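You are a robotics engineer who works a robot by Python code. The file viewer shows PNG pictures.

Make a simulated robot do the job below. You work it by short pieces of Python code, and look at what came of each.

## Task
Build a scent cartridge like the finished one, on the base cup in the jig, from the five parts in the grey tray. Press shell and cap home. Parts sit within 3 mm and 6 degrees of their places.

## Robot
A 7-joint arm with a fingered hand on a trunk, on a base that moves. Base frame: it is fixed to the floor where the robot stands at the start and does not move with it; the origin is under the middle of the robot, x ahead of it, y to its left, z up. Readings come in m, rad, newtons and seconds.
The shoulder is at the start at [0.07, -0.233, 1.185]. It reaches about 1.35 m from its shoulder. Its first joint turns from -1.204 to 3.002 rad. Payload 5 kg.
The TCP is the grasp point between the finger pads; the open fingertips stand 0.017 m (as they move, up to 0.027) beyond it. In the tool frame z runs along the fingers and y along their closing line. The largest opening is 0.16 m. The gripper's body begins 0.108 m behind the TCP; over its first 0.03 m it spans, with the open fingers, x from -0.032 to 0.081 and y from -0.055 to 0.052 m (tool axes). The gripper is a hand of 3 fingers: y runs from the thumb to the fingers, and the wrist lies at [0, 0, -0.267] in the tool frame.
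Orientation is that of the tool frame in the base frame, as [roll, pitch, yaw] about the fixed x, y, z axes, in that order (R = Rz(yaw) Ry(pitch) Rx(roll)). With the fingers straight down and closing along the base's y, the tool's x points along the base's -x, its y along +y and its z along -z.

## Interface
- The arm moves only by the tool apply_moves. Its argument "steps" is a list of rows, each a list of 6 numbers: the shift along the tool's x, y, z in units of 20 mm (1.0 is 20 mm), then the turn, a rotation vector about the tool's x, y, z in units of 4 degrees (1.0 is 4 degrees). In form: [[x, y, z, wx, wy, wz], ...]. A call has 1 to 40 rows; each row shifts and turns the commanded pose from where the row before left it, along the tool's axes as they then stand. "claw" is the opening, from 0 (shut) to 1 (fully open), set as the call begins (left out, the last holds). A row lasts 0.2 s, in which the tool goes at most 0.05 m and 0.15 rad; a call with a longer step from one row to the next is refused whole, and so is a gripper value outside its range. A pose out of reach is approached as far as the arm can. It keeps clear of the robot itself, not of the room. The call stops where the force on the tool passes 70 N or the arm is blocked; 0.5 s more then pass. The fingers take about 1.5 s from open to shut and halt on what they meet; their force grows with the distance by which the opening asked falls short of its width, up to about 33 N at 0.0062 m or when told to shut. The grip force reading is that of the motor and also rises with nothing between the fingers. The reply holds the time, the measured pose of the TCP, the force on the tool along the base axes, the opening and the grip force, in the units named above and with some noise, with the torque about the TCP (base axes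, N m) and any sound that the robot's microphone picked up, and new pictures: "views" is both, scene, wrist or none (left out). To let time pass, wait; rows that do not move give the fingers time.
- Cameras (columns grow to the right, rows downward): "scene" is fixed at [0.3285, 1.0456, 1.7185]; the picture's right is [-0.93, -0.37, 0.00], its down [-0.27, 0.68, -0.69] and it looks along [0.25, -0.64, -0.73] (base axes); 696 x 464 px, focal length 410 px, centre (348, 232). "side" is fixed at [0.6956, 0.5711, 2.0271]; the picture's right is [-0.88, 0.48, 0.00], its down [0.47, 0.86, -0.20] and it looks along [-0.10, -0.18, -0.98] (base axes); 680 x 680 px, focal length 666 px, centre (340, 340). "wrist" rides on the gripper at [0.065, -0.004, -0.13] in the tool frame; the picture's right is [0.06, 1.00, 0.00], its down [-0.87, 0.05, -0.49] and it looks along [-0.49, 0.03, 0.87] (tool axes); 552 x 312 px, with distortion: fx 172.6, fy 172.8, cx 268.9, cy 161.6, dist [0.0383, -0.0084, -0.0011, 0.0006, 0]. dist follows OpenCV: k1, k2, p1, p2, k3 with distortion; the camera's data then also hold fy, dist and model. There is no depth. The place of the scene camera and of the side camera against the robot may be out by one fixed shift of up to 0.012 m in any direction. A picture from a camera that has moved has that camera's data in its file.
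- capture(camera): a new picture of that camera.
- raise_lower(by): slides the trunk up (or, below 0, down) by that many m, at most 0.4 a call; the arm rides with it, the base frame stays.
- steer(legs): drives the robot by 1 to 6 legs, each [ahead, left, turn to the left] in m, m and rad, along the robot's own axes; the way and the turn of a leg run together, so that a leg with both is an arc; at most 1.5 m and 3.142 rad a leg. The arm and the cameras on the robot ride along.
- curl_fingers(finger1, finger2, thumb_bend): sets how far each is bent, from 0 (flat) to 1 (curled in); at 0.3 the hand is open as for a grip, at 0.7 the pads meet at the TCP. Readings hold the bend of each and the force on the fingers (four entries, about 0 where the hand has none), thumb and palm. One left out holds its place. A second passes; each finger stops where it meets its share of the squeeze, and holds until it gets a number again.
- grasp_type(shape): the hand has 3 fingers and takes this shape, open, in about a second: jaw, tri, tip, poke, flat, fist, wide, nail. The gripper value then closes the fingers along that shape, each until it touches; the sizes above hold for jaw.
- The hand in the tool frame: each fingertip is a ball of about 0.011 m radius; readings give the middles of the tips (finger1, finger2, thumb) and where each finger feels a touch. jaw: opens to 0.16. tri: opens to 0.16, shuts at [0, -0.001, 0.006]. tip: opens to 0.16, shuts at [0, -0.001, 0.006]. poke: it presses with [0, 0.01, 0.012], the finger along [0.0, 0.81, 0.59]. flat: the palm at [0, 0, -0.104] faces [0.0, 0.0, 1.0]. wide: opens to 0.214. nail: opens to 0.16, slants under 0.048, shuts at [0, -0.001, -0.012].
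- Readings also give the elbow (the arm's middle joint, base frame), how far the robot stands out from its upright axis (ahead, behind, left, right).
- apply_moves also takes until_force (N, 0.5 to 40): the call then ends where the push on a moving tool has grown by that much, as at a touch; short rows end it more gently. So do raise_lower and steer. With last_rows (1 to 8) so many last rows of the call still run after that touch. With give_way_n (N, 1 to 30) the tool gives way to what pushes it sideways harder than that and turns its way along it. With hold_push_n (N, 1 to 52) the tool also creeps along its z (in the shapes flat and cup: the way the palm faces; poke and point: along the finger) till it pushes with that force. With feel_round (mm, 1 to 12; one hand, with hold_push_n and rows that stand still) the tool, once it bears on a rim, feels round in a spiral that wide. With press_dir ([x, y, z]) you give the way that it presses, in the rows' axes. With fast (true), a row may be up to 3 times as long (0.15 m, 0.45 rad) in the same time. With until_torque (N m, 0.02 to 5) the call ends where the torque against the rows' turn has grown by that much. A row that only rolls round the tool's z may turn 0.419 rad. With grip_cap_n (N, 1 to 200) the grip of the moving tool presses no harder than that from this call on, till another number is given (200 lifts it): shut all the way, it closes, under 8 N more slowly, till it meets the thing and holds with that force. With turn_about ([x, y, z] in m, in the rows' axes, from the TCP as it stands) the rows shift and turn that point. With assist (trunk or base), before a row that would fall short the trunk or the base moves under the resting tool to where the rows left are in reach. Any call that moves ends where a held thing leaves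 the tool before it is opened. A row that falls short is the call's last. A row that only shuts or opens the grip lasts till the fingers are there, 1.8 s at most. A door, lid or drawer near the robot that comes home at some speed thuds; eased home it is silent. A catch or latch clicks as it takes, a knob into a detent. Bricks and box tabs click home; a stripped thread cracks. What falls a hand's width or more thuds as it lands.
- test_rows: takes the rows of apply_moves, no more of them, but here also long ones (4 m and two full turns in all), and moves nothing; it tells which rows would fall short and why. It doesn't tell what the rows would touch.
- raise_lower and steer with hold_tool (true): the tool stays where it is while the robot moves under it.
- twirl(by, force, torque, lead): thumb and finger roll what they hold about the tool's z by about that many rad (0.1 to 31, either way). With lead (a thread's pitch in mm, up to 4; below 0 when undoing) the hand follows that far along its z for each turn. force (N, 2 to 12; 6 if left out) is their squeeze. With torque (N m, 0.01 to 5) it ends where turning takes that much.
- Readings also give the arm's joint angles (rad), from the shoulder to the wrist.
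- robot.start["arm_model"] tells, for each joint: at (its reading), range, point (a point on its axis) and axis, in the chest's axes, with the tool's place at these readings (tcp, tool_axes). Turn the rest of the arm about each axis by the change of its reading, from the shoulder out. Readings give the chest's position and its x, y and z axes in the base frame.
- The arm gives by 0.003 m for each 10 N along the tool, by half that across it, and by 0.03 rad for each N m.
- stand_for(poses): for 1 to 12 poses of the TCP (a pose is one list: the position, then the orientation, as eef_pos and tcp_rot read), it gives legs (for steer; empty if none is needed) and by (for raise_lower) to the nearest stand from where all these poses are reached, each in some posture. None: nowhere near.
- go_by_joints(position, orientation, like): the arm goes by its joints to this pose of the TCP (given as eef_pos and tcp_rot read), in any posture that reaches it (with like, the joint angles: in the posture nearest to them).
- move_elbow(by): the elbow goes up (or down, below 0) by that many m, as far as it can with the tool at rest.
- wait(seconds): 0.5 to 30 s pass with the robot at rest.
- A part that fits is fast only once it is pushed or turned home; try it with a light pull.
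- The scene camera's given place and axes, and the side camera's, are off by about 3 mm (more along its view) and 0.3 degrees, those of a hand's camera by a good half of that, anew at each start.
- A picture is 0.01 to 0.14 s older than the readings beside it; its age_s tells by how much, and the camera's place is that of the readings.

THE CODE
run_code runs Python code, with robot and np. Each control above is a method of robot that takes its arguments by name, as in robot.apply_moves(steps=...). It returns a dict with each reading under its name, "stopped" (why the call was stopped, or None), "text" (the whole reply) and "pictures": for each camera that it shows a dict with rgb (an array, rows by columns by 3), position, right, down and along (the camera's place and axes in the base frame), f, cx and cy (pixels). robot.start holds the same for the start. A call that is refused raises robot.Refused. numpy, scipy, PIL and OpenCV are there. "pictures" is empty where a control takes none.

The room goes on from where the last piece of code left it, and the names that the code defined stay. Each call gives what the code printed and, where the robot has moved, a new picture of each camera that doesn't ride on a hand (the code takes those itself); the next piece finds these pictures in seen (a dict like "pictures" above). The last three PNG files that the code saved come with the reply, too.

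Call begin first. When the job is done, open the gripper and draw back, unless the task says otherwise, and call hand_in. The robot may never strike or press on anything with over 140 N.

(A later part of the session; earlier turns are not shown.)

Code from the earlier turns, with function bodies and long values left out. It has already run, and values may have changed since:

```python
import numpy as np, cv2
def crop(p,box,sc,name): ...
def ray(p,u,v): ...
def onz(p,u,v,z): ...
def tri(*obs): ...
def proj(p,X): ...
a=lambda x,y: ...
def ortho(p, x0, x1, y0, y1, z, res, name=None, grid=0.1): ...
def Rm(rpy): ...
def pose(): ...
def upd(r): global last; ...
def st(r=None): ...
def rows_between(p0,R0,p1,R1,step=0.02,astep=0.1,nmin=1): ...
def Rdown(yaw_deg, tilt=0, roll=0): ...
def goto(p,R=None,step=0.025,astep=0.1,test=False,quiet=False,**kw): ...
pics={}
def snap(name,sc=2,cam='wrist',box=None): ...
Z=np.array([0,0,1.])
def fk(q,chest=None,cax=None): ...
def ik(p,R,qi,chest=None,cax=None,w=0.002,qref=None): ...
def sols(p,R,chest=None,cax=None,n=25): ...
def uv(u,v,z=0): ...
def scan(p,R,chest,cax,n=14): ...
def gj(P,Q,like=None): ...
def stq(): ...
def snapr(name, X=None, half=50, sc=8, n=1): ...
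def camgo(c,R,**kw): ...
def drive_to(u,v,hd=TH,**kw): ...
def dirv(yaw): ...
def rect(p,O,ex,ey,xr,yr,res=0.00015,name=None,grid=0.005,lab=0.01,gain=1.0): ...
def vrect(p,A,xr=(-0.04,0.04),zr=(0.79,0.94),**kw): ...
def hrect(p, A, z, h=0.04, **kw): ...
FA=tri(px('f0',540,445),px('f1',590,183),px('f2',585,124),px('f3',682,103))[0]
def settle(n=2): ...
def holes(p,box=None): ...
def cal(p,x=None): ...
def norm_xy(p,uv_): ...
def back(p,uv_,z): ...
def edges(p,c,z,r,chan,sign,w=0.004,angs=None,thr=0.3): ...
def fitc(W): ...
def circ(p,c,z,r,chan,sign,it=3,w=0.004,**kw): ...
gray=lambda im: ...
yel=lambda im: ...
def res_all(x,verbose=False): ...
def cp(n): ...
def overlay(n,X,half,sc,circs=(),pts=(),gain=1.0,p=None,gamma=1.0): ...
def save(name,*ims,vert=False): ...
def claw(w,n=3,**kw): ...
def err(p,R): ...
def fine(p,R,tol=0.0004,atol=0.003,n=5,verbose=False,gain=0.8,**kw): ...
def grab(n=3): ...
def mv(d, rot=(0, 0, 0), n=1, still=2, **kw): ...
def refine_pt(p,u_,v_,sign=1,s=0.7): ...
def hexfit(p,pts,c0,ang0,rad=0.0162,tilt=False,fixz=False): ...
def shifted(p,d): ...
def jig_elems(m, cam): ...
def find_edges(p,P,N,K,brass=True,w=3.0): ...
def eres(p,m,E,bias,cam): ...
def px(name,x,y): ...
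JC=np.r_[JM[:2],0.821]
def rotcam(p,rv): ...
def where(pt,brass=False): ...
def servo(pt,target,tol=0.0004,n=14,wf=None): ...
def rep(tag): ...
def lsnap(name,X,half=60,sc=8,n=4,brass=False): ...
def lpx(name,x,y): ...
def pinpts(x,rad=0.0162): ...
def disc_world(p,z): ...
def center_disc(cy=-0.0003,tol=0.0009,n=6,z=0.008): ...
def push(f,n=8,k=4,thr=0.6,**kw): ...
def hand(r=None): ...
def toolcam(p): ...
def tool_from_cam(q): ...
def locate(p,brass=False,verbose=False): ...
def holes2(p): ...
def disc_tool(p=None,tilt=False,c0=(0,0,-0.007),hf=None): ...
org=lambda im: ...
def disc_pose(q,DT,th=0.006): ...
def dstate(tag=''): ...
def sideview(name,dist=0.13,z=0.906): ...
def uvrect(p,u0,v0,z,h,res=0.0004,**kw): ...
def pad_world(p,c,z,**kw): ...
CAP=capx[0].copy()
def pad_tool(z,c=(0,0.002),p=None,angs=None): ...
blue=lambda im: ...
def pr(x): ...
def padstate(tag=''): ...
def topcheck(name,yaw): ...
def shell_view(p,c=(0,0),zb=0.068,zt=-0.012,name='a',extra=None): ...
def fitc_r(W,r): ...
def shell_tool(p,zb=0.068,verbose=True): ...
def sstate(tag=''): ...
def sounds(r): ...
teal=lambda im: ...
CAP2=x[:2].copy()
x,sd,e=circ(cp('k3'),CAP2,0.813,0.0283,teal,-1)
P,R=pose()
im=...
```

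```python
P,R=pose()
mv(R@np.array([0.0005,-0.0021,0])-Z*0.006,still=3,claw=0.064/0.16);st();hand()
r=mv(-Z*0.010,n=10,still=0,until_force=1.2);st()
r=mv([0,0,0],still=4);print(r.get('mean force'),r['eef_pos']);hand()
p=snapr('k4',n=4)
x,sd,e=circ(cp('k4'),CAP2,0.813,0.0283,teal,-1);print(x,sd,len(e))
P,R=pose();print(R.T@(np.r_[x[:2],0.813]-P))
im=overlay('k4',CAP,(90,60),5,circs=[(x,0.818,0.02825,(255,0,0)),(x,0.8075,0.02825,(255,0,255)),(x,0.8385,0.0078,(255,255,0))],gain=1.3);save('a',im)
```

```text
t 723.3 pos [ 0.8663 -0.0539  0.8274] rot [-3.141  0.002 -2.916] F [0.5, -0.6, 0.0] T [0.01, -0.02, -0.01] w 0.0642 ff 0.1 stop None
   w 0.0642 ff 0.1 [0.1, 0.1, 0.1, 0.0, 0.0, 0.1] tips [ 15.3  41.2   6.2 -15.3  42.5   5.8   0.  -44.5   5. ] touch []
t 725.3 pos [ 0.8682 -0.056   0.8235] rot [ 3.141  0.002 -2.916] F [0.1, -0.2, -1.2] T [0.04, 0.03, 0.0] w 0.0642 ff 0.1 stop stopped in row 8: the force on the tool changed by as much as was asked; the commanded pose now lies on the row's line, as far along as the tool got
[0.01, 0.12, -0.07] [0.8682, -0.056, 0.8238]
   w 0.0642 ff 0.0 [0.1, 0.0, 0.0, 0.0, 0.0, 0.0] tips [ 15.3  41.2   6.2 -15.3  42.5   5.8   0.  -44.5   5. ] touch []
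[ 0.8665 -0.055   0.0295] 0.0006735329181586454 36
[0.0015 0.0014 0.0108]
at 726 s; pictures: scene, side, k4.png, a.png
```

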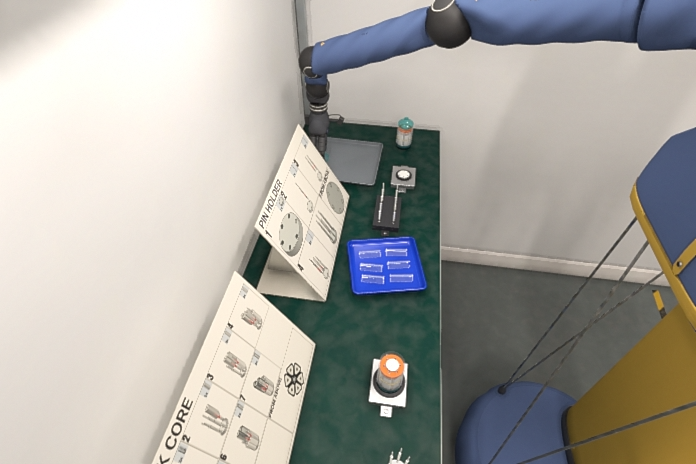

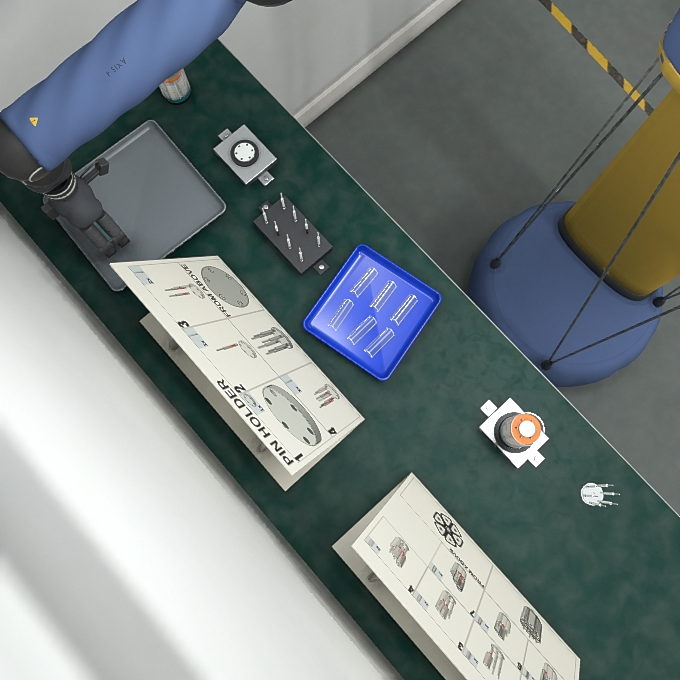

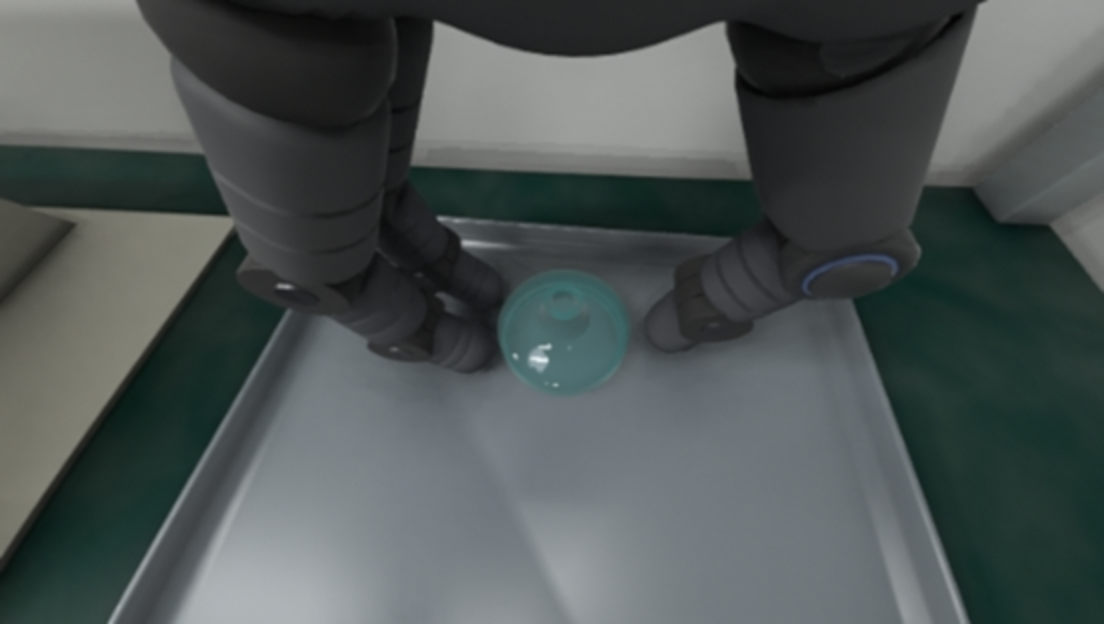

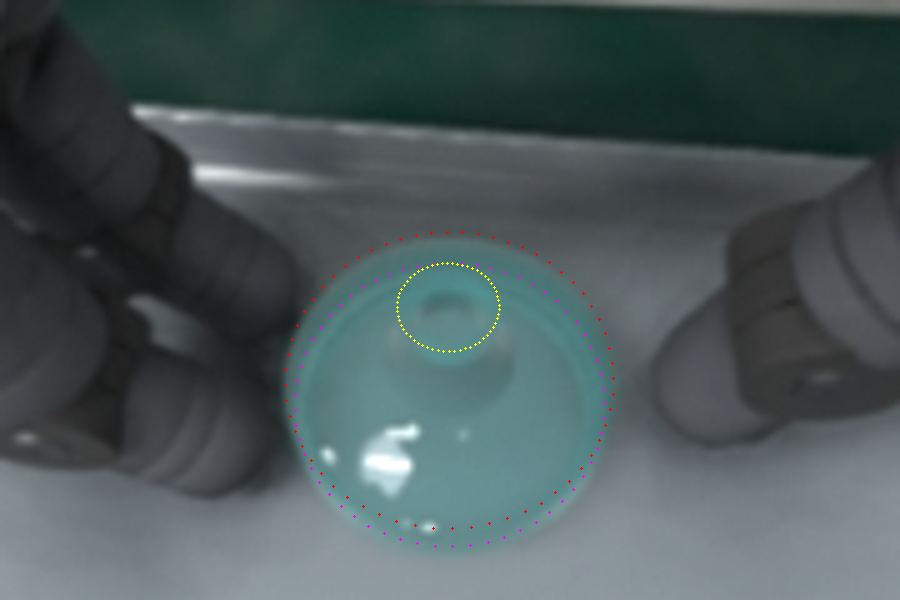

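```python
P,R=pose()
r=mv(R@np.array([0.0012,0.0005,0])-Z*0.0005,still=4);print(r.get('mean force'),r['eef_pos'],r['finger forces'])
for i in range(5):
    if r['mean force'][2]>0.6: break
    r=mv(-Z*0.0008,still=4);print(r.get('mean force'),r['eef_pos'],r['finger forces'])
hand()
```

```text
[0.05, 0.12, -0.47] [0.8647, -0.0562, 0.822] [0.0, 0.0, 0.1, 0.1, 0.0, 0.1]
[0.01, -0.2, 0.78] [0.8653, -0.0564, 0.8231] [0.3, 0.4, 0.0, 0.0, 0.0, 0.1]
   w 0.0642 ff 0.2 [0.3, 0.4, 0.0, 0.0, 0.0, 0.1] tips [ 15.3  41.2   6.2 -15.3  42.5   5.8   0.  -44.5   5. ] touch [[18.1, 42.4, 18.9], [-12.7, 42.3, 18.9], None]
at 729 s; pictures: scene, side
```

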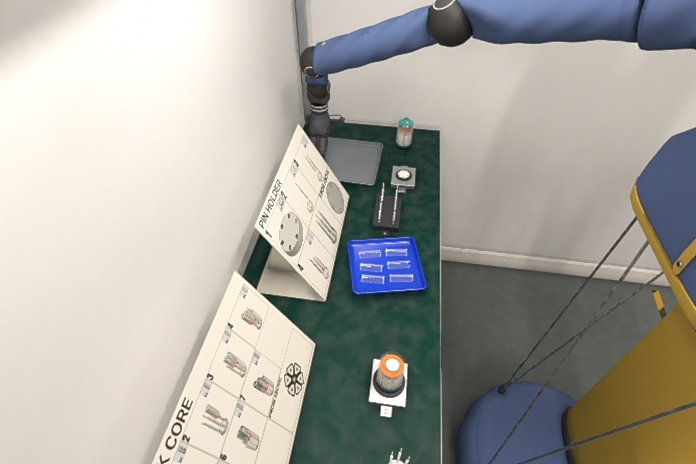

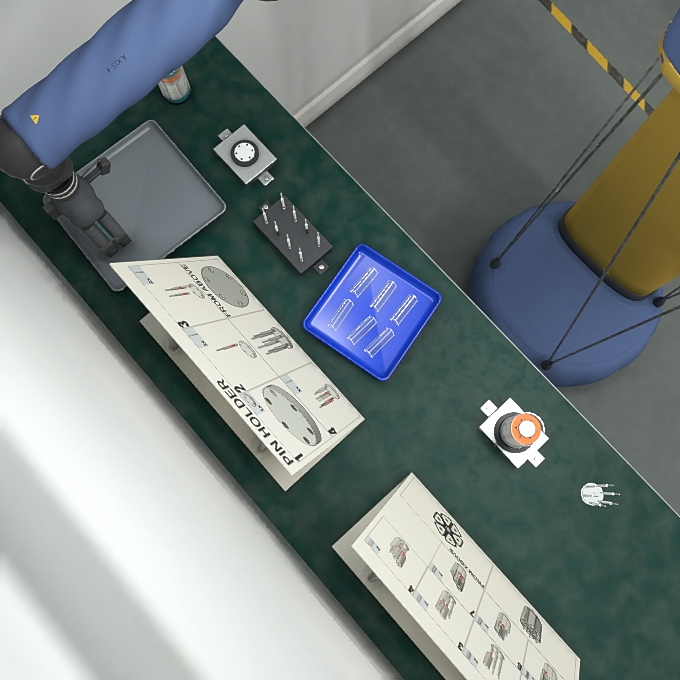

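```python
r=claw(0.0,n=6,grip_cap_n=7);st();hand();print(r.get('mean force'))
p=snapr('k5',n=4)
im=overlay('k5',CAP,(90,60),5,gain=1.3);save('a',im)
```

```text
t 730.8 pos [ 0.8648 -0.056   0.8224] rot [ 3.139  0.002 -2.914] F [-0.4, 0.4, 3.2] T [0.14, 0.03, 0.02] w 0.0491 ff 6.9 stop None
   w 0.0491 ff 6.9 [3.6, 5.8, 0.0, 0.0, 6.4, 0.1] tips [ 15.7  35.1   6.5 -14.7  35.1   6.    0.4 -36.3   5.3] touch [[13.3, 28.2, 8.6], [-13.5, 30.2, 12.3], [0.1, -25.4, 4.9]]
[-0.41, 0.03, 2.3]
at 731 s; pictures: scene, side, k5.png, a.png
```

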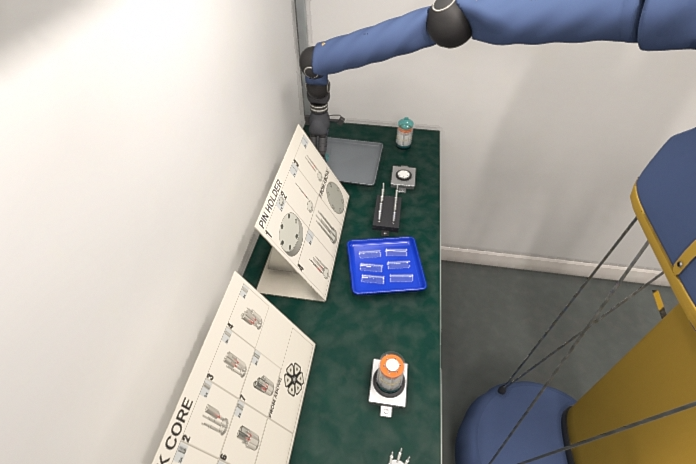

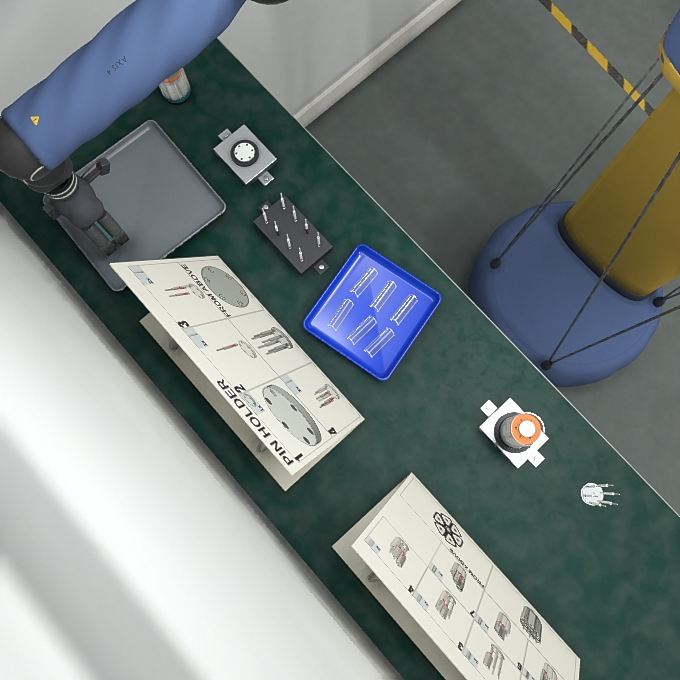

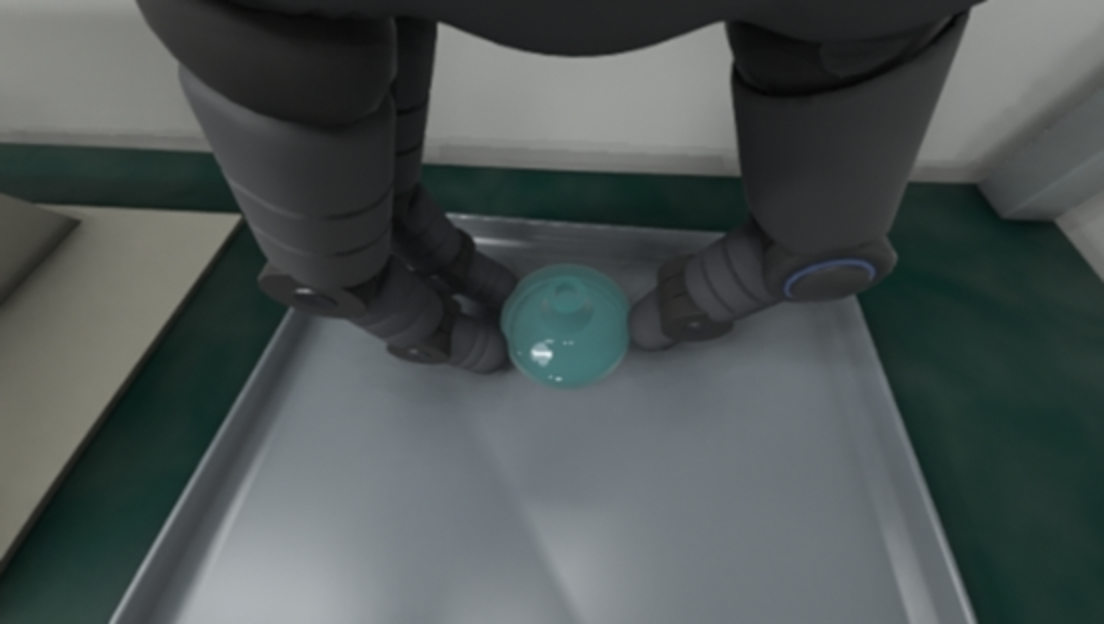

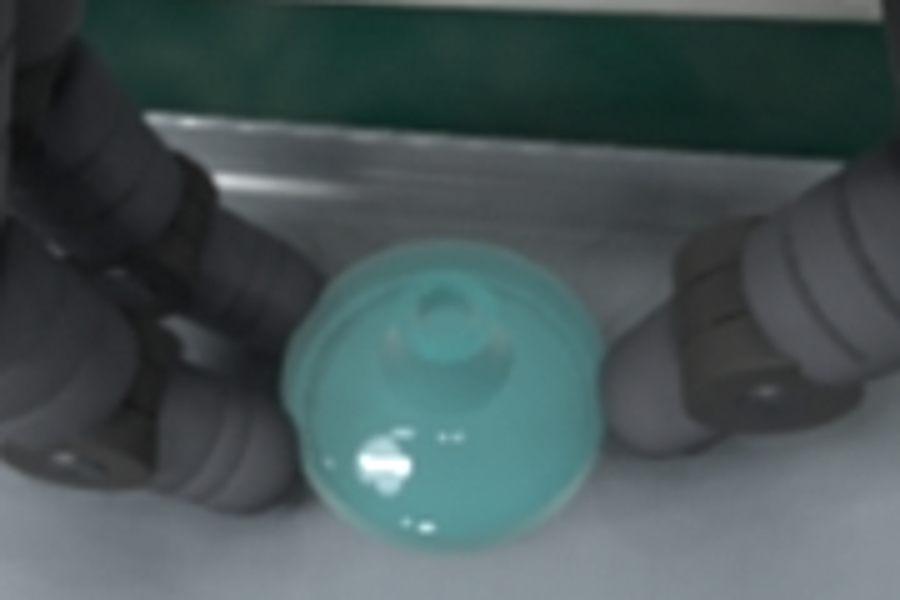

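```python
r=mv(Z*0.004,n=2,still=4);st();hand()
r=claw(0.0,n=4,grip_cap_n=12);hand()
r=mv(Z*0.012,n=3,still=4);st();hand();print(r.get('mean force'))
p=snapr('k6',n=4)
P,R=pose()
im=overlay('k6',P+R@[0,0,0.01],(90,60),5,gain=1.3);save('a',im)
```

```text
t 732.1 pos [ 0.8659 -0.056   0.8267] rot [-3.141  0.002 -2.916] F [-0.1, -0.8, 0.1] T [-0.04, -0.03, -0.02] w 0.0491 ff 7.5 stop None
   w 0.0491 ff 7.5 [2.8, 3.4, 0.0, 0.1, 6.4, 0.0] tips [ 15.7  35.1   6.5 -14.7  35.1   6.    0.4 -36.3   5.3] touch [[12.2, 27.4, 6.0], [-12.0, 27.2, 5.8], [0.1, -26.0, 5.3]]
   w 0.0484 ff 11.4 [5.1, 5.1, 0.0, 0.0, 10.6, 0.0] tips [ 14.7  33.9   5.6 -14.7  35.1   6.   -0.6 -34.7   3.7] touch [[12.0, 27.0, 6.0], [-12.0, 27.6, 5.7], [0.4, -25.7, 5.0]]
t 734.5 pos [ 0.8654 -0.056   0.8379] rot [-3.141  0.002 -2.916] F [-0.1, 0.2, -0.3] T [0.03, -0.03, -0.02] w 0.0484 ff 11.7 stop None
   w 0.0484 ff 11.7 [5.1, 5.1, 0.0, 0.1, 10.5, 0.0] tips [ 14.7  33.9   5.6 -14.7  35.1   6.   -0.6 -34.7   3.7] touch [[12.3, 27.2, 6.6], [-11.2, 26.6, 6.3], [-0.7, -25.6, 5.5]]
[-0.24, 0.01, -0.29]
at 735 s; pictures: scene, side, k6.png, a.png
```

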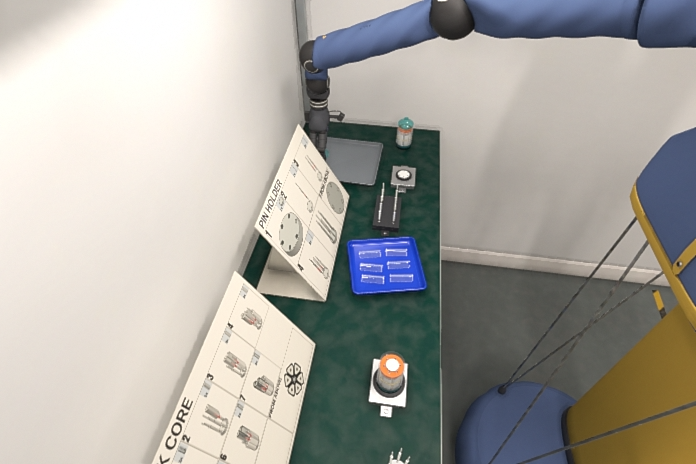

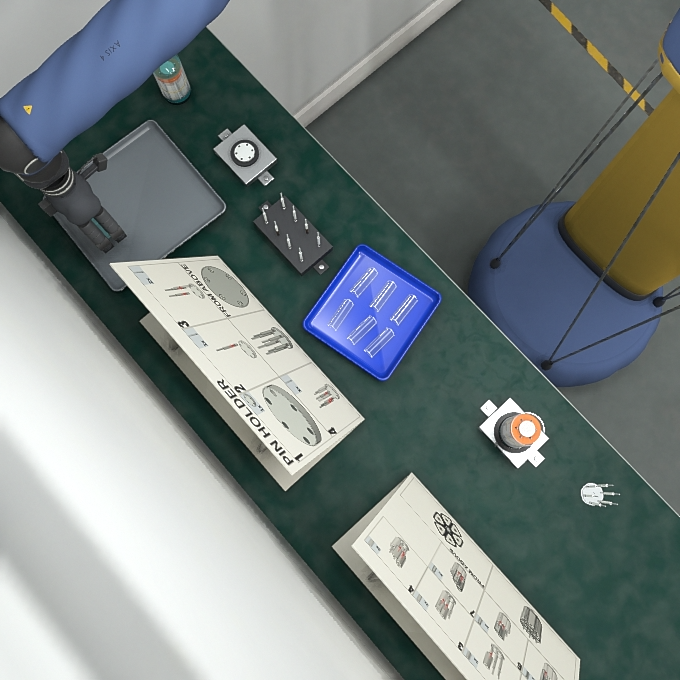

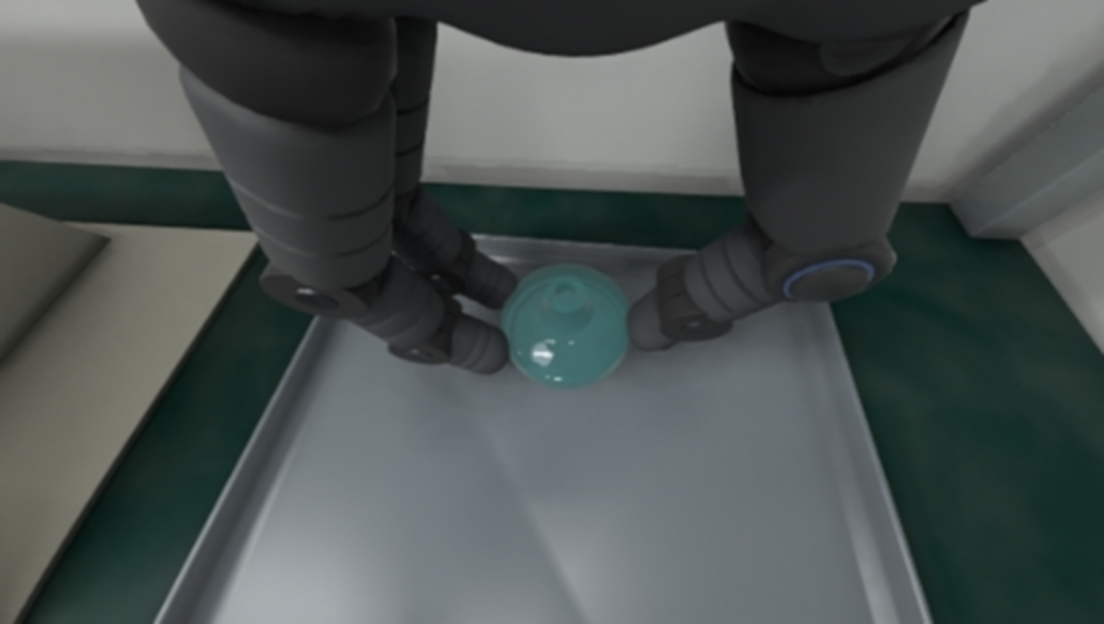

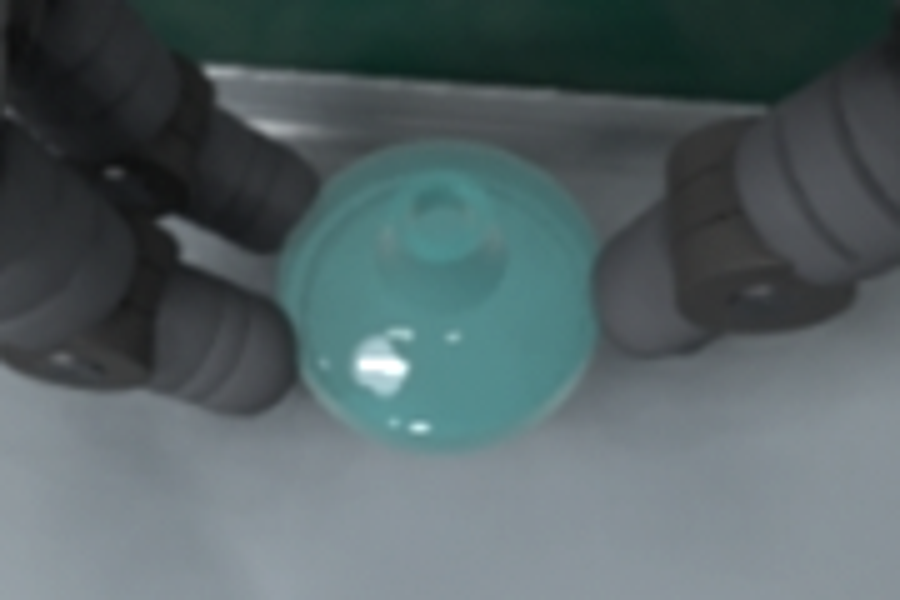

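```python
P,R=pose()
goto(np.r_[P[:2],0.90],Rdown(13),step=0.015,quiet=True)
goto(uv(0.76,-0.25,1.02),Rdown(13),step=0.02);hand()
goto(uv(0.60,-0.20,1.03),Rdown(88),step=0.02,astep=0.1);hand()
goto(uv(0.52,0.35,1.03),Rdown(88),step=0.03);hand()
goto(np.r_[JC[:2],0.98],Rdown(88),step=0.02);settle();hand();stq()
p=snapr('k7',n=4)
P,R=pose()
im=overlay('k7',P+R@[0,0,0.04],(90,70),5,gain=1.2);save('a',im)
```

```text
t 738.6 pos [ 0.7959 -0.0707  1.0199] rot [-3.14   0.002 -2.915] F [0.3, 0.0, -0.3] T [0.02, 0.02, -0.02] w 0.0484 ff 12.0 stop None
   w 0.0484 ff 12.0 [5.2, 5.3, 0.1, 0.0, 10.4, 0.1] tips [ 14.7  33.9   5.6 -14.7  35.1   6.   -0.6 -34.7   3.7] touch [[11.5, 27.3, 5.8], [-12.2, 27.1, 6.3], [-0.7, -26.0, 5.4]]
t 742.4 pos [ 0.629  -0.0607  1.0291] rot [-3.138 -0.004 -1.603] F [0.3, 0.0, -0.8] T [-0.01, 0.03, 0.0] w 0.0484 ff 11.7 stop None
   w 0.0484 ff 11.7 [5.2, 5.3, 0.0, 0.0, 10.4, 0.0] tips [ 14.7  33.9   5.6 -14.7  35.1   6.   -0.6 -34.7   3.7] touch [[12.0, 27.0, 5.8], [-12.9, 26.9, 5.9], [0.6, -25.8, 5.3]]
t 746.7 pos [0.4297 0.4582 1.0305] rot [-3.141 -0.001 -1.605] F [0.0, 0.7, -0.2] T [0.0, 0.0, -0.02] w 0.0486 ff 12.2 stop None
   w 0.0486 ff 12.2 [5.0, 5.3, 0.0, 0.0, 10.2, 0.1] tips [ 14.7  33.9   5.6 -14.7  35.1   6.   -0.6 -34.7   3.7] touch [[12.4, 26.9, 5.6], [-11.9, 27.5, 6.4], [0.5, -25.3, 4.2]]
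t 749.8 pos [0.3781 0.6629 0.9795] rot [ 3.14   0.001 -1.603] F [0.2, -1.1, -0.4] T [-0.03, 0.04, 0.01] w 0.0481 ff 12.1 stop None
   w 0.0481 ff 12.0 [4.6, 6.3, 0.0, 0.0, 10.7, 0.0] tips [ 14.7  33.9   5.6 -14.5  34.6   6.5   0.  -35.9   4.9] touch [[11.0, 26.1, 6.1], [-11.7, 26.7, 5.7], [-0.4, -26.9, 4.7]]
   q [ 1.511  0.178 -1.918  1.899 -1.248 -0.175  0.41 ] elb [0.57 0.16 1.48] chest [-0.05  0.45  1.53]
at 750 s; pictures: scene, side, k7.png, a.png
```

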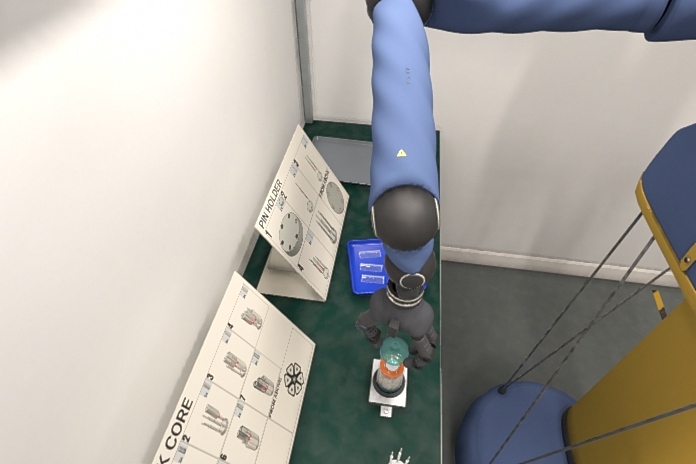

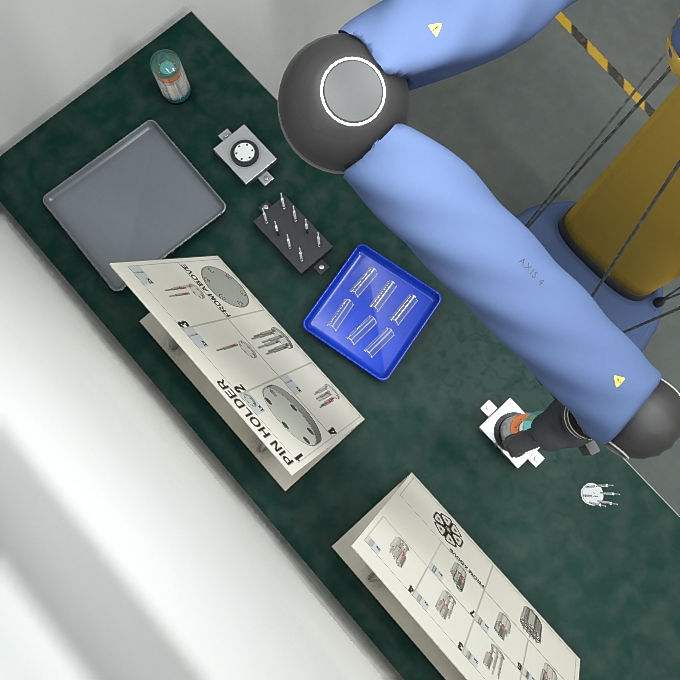

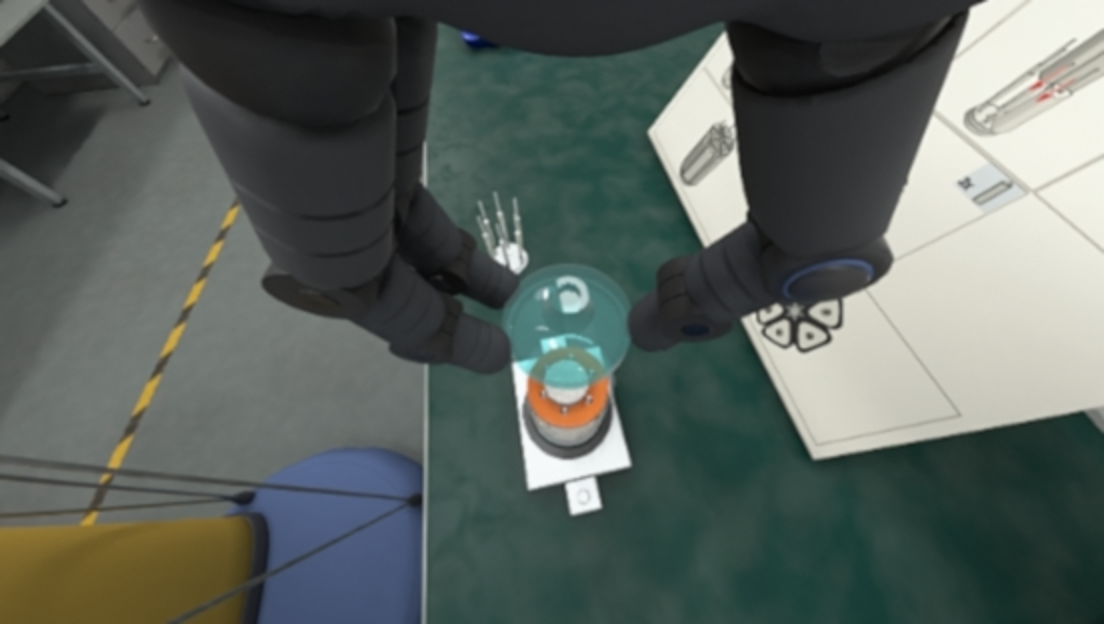

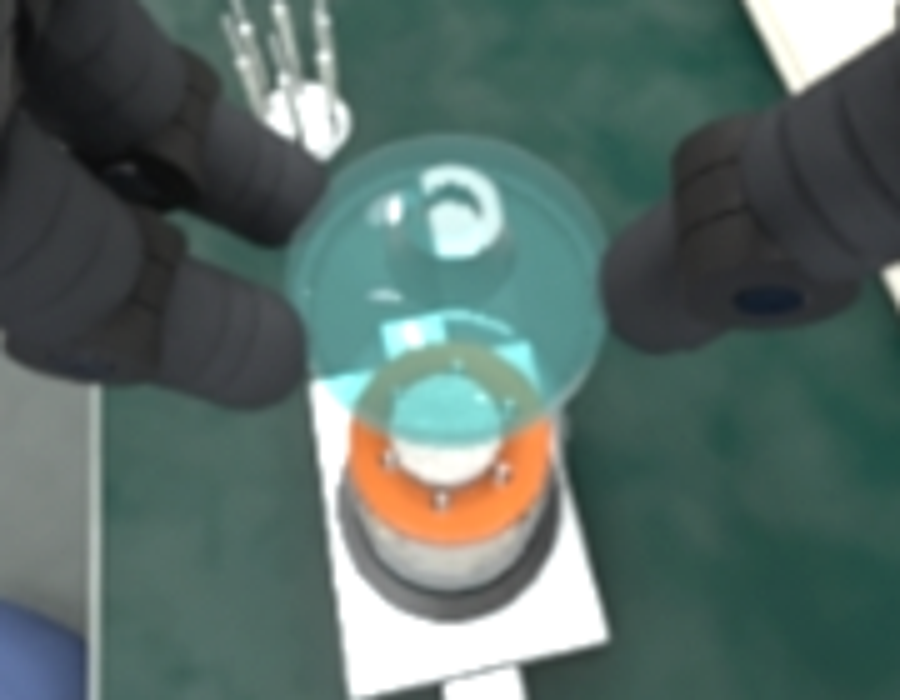

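```python
def capov(name,c=(0.0,0.0008),dz=0,gain=1.2):
    tc=toolcam(cal(pics[name]));tc['rgb']=pics[name]['rgb']
    return overlay('_',np.array([0,0,0.008]),(45,40),9,p=tc,gain=gain,circs=[(c,0.0045+dz,0.02825,(255,0,0)),(c,0.015+dz,0.02825,(255,0,255)),(c,0.019+dz,0.0258,(0,0,255)),(c,-0.016+dz,0.0078,(255,255,0))])
save('a',capov('k6'),capov('k7'))
W,q=where(np.array([0,0.0008,0.019]));print(W,q['n'],q['sd'],q['tcp'][0],pose()[0]);print(q['tcp'][1][:,2])
```

```text
[0.378  0.6622 0.962 ] 83 0.1145846855713117 [0.3787 0.6622 0.981 ] [0.3781 0.6625 0.9796]
[ 0.002   0.0003 -1.    ]
at 750 s; pictures: a.png
```

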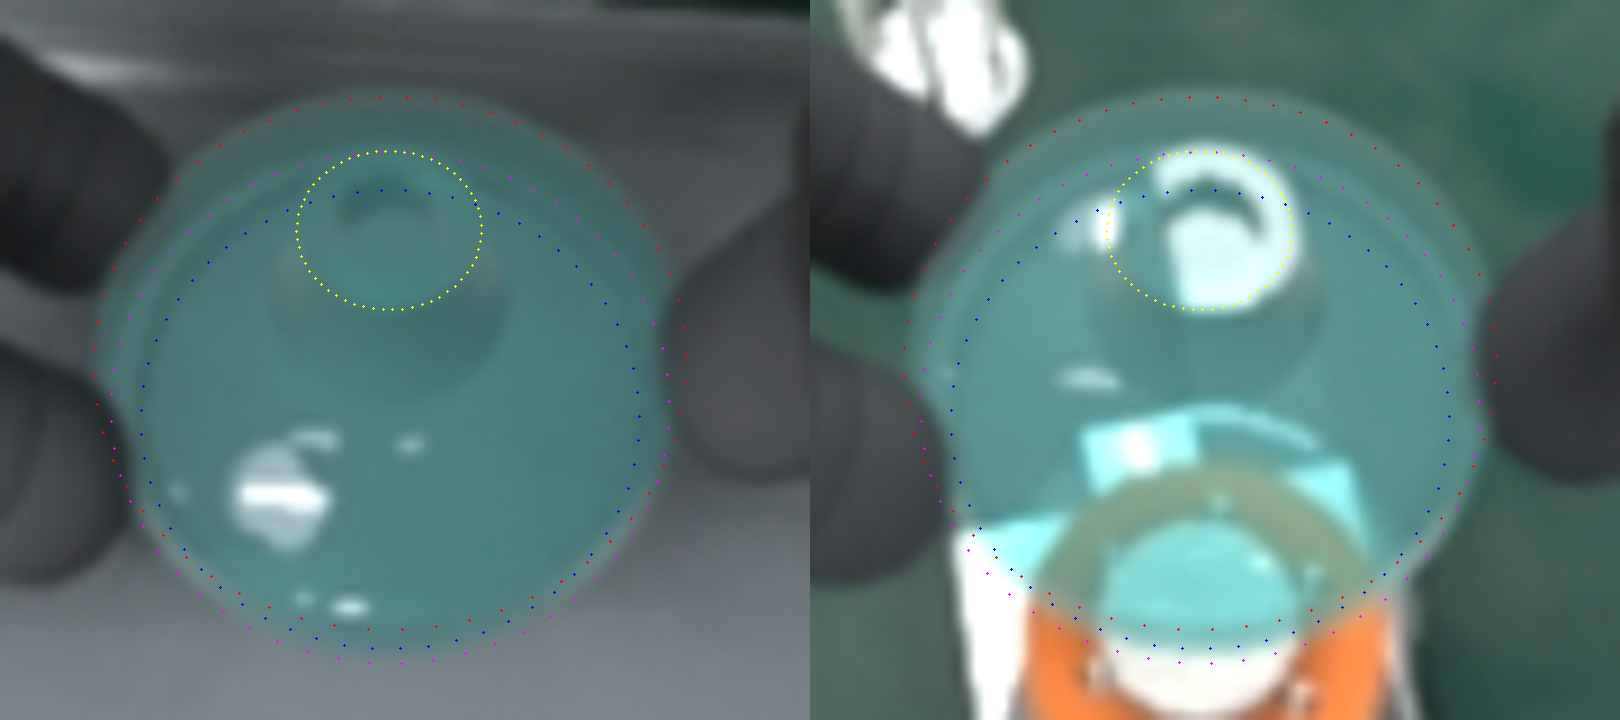

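```python
CP=np.array([-0.0003,0.0002,0.019])
TG=JC+np.array([0.0003,0,0])
mv(np.r_[TG[:2]-W[:2],-0.030],n=3,still=3)
W,q=where(CP);print(W)
mv(np.r_[TG[:2]-W[:2],0.912-W[2]],n=5,still=3,until_force=3);st()
W,q=servo(CP,TG,tol=0.0004);print(q['tcp'][1][:,2]);hand()
p=snapr('k8',n=4)
save('a',capov('k8',c=CP[:2]))
```

```text
[0.3798 0.659  0.9306]
t 753.4 pos [0.379  0.6579 0.9307] rot [ 3.14   0.001 -1.603] F [0.4, 0.4, -0.3] T [-0.01, 0.02, -0.02] w 0.0481 ff 12.1 stop None
  at [0.3792 0.6573 0.9137] err [-0.11  1.51] n 72 0.12
  at [0.3786 0.658  0.9148] err [0.46 0.79] n 73 0.1
  at [0.3792 0.6595 0.9134] err [-0.13 -0.65] n 74 0.12
  at [0.379  0.6592 0.9143] err [ 0.03 -0.4 ] n 74 0.12
  at [0.3792 0.6591 0.9133] err [-0.1  -0.31] n 73 0.12
[-0.0001  0.001  -1.    ]
   w 0.0482 ff 12.2 [5.1, 6.2, 0.1, 0.0, 10.9, 0.0] tips [ 14.7  33.9   5.6 -14.5  34.6   6.5   0.  -35.9   4.9] touch [[12.3, 26.3, 6.4], [-11.8, 26.5, 5.8], [0.5, -26.5, 5.1]]
at 756 s; pictures: scene, side, k8.png, a.png
```

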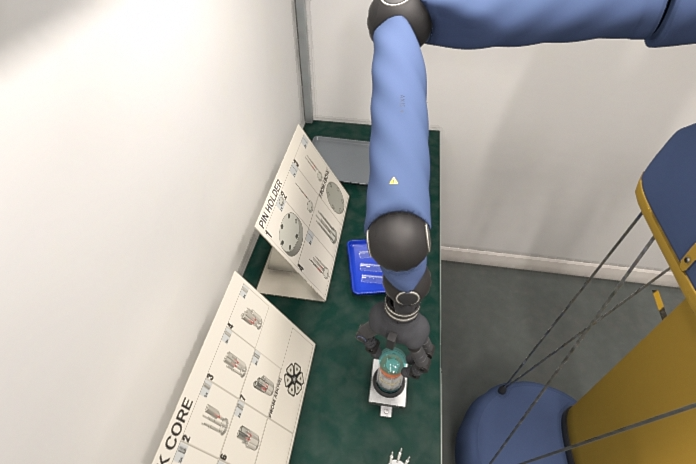

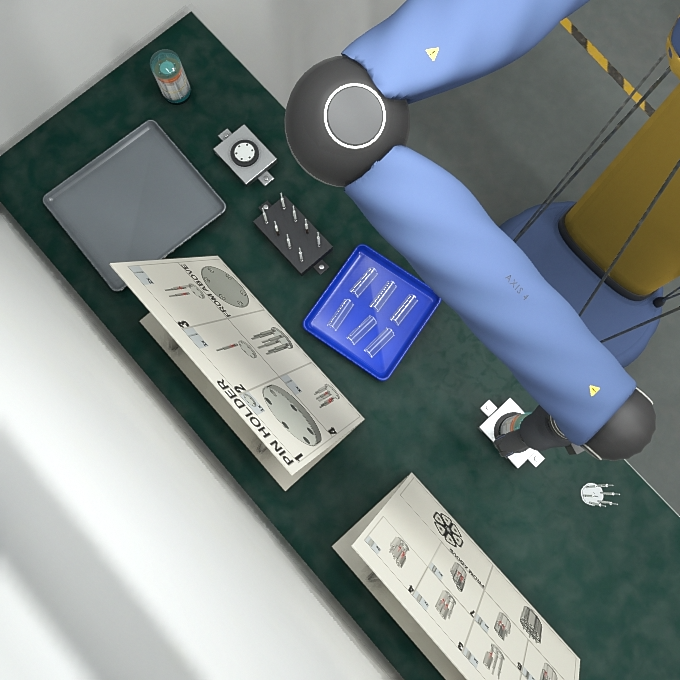

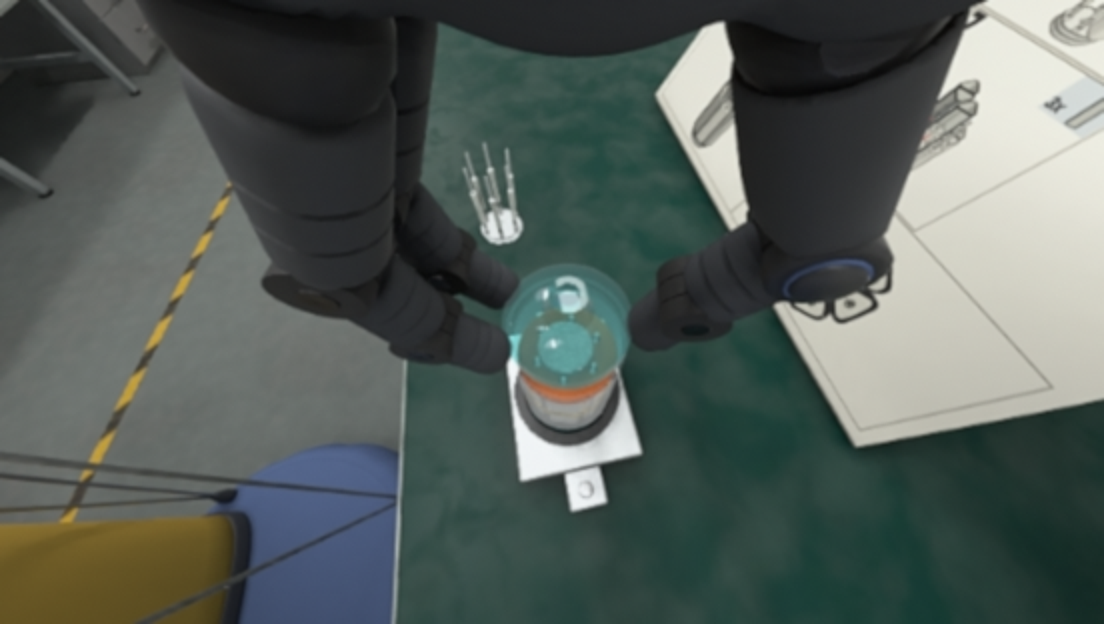

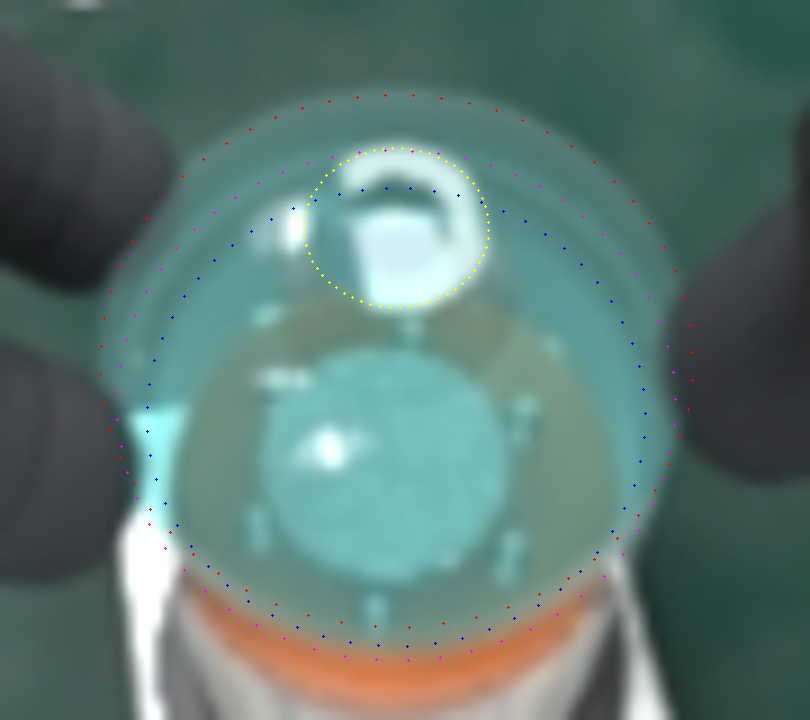

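```python
for i in range(10):
    e=np.r_[TG[:2]-W[:2],0]
    r=mv(e*0.5-Z*0.0015,still=4)
    W,q=where(CP)
    print(i,W.round(4),((TG-W)[:2]*1000).round(2),r['mean force'],r['ft_torque'],r['finger forces'],sounds(r))
    if r['mean force'][2]>1.0 or W[2]<0.9: break
hand()
p=snapr('k9',n=4)
save('a',capov('k9',c=CP[:2]))
```

```text
0 [0.38   0.6594 0.9114] [-0.92 -0.55] [-0.06, 0.03, -0.24] [-0.04, 0.01, 0.02] [5.0, 6.2, 0.0, 0.0, 10.8, 0.0] None
1 [0.3792 0.6585 0.9102] [-0.09  0.34] [0.04, 0.35, -0.29] [0.01, -0.01, -0.01] [5.0, 6.2, 0.0, 0.0, 10.9, 0.0] None
2 [0.3791 0.6582 0.9086] [-0.    0.59] [0.15, 0.28, -0.23] [0.02, 0.0, -0.02] [5.0, 6.2, 0.1, 0.1, 10.7, 0.1] None
3 [0.3787 0.6591 0.9073] [ 0.32 -0.32] [-0.28, -0.01, -0.28] [-0.02, 0.0, -0.01] [5.0, 6.2, 0.1, 0.0, 10.8, 0.0] None
4 [0.3782 0.6583 0.906 ] [0.85 0.52] [0.28, -0.2, -0.23] [-0.01, 0.01, 0.01] [5.0, 6.2, 0.1, 0.0, 10.9, 0.0] None
5 [0.3795 0.6587 0.9046] [-0.48  0.12] [-0.27, -0.24, 0.65] [0.02, -0.02, 0.0] [5.1, 6.3, 0.0, 0.0, 10.9, 0.0] None
6 [0.3786 0.6581 0.9029] [0.51 0.68] [-0.2, -0.06, 0.01] [0.03, 0.01, 0.0] [5.0, 6.0, 0.1, 0.0, 11.0, 0.1] None
7 [0.3794 0.6584 0.9016] [-0.29  0.45] [-0.02, -0.16, 0.17] [0.02, 0.0, 0.02] [5.1, 6.2, 0.0, 0.0, 10.9, 0.1] None
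8 [0.3797 0.6593 0.9016] [-0.61 -0.47] [-0.54, -1.46, 2.92] [-0.02, 0.01, 0.0] [6.1, 6.2, 0.0, 0.0, 11.3, 0.1] None
   w 0.0483 ff 12.0 [6.1, 6.2, 0.0, 0.0, 11.3, 0.1] tips [ 14.7  33.9   5.6 -14.5  34.6   6.5   0.  -35.9   4.9] touch [[11.6, 26.2, 5.7], [-11.1, 27.0, 6.3], [-0.4, -27.4, 5.2]]
at 766 s; pictures: scene, side, k9.png, a.png
```

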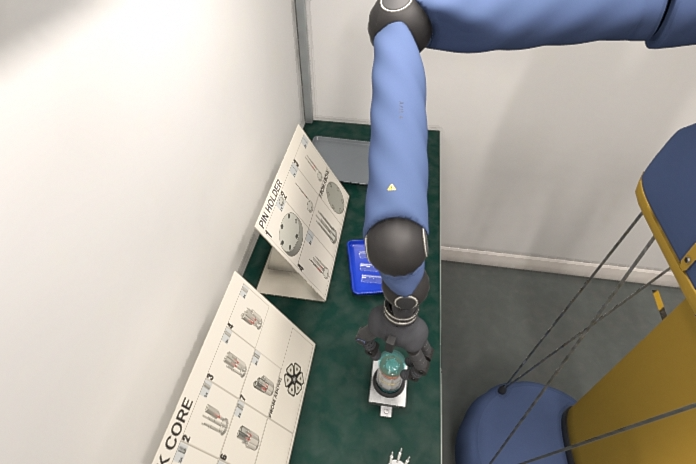

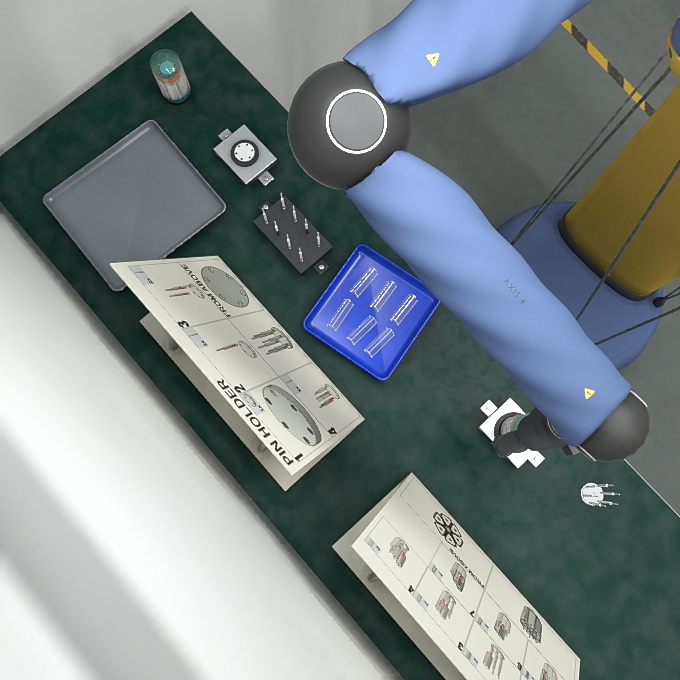

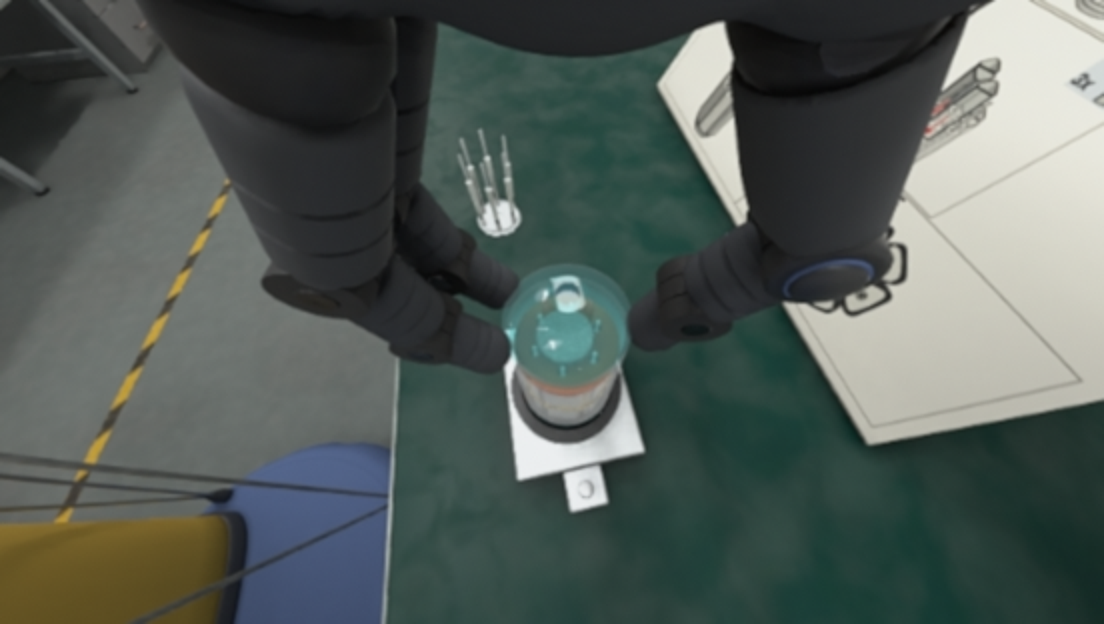

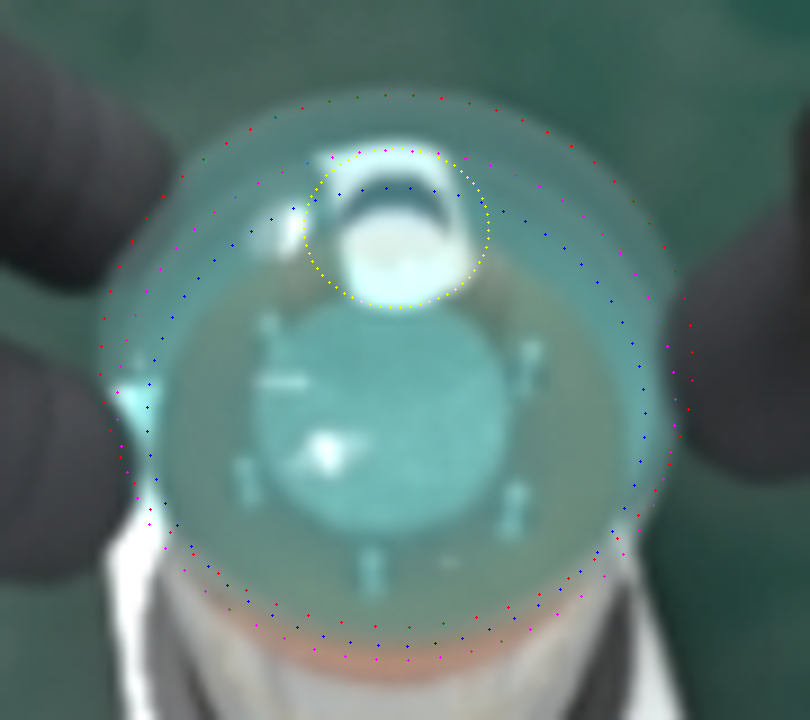

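```python
for f in (5,9,14):
    r=upd(robot.apply_moves(steps=[[0]*6]*8,hold_push_n=f,grip_cap_n=16))
    W,q=where(CP)
    print(f,W.round(4),r['mean force'],r['ft_torque'],r['finger forces'],r['width'],r['stopped'],sounds(r))
    if r['stopped']: break
hand()
p=snapr('k10',n=4)
save('a',capov('k10',c=CP[:2]))
```

```text
5 [0.3797 0.6592 0.9013] [-0.23, -1.02, 4.61] [0.0, 0.08, 0.0] [7.3, 7.5, 0.0, 0.0, 14.1, 0.0] 0.0477 None None
   >> heard: snap
9 [0.3799 0.6591 0.9012] [-0.38, -1.2, 7.65] [-0.06, 0.06, 0.03] [8.0, 7.9, 0.1, 0.0, 14.7, 0.0] 0.0477 None None
14 [0.3801 0.6593 0.9008] [-0.79, -2.4, 13.02] [-0.08, 0.08, 0.01] [8.5, 8.2, 0.0, 0.0, 15.5, 0.1] 0.0478 None None
   w 0.0478 ff 16.5 [8.5, 8.2, 0.0, 0.0, 15.5, 0.1] tips [ 14.7  33.9   5.6 -15.1  35.7   6.    0.2 -35.    4. ] touch [[12.3, 26.7, 6.2], [-12.5, 27.0, 6.0], [0.2, -26.1, 3.8]]
at 772 s; pictures: scene, side, k10.png, a.png
```

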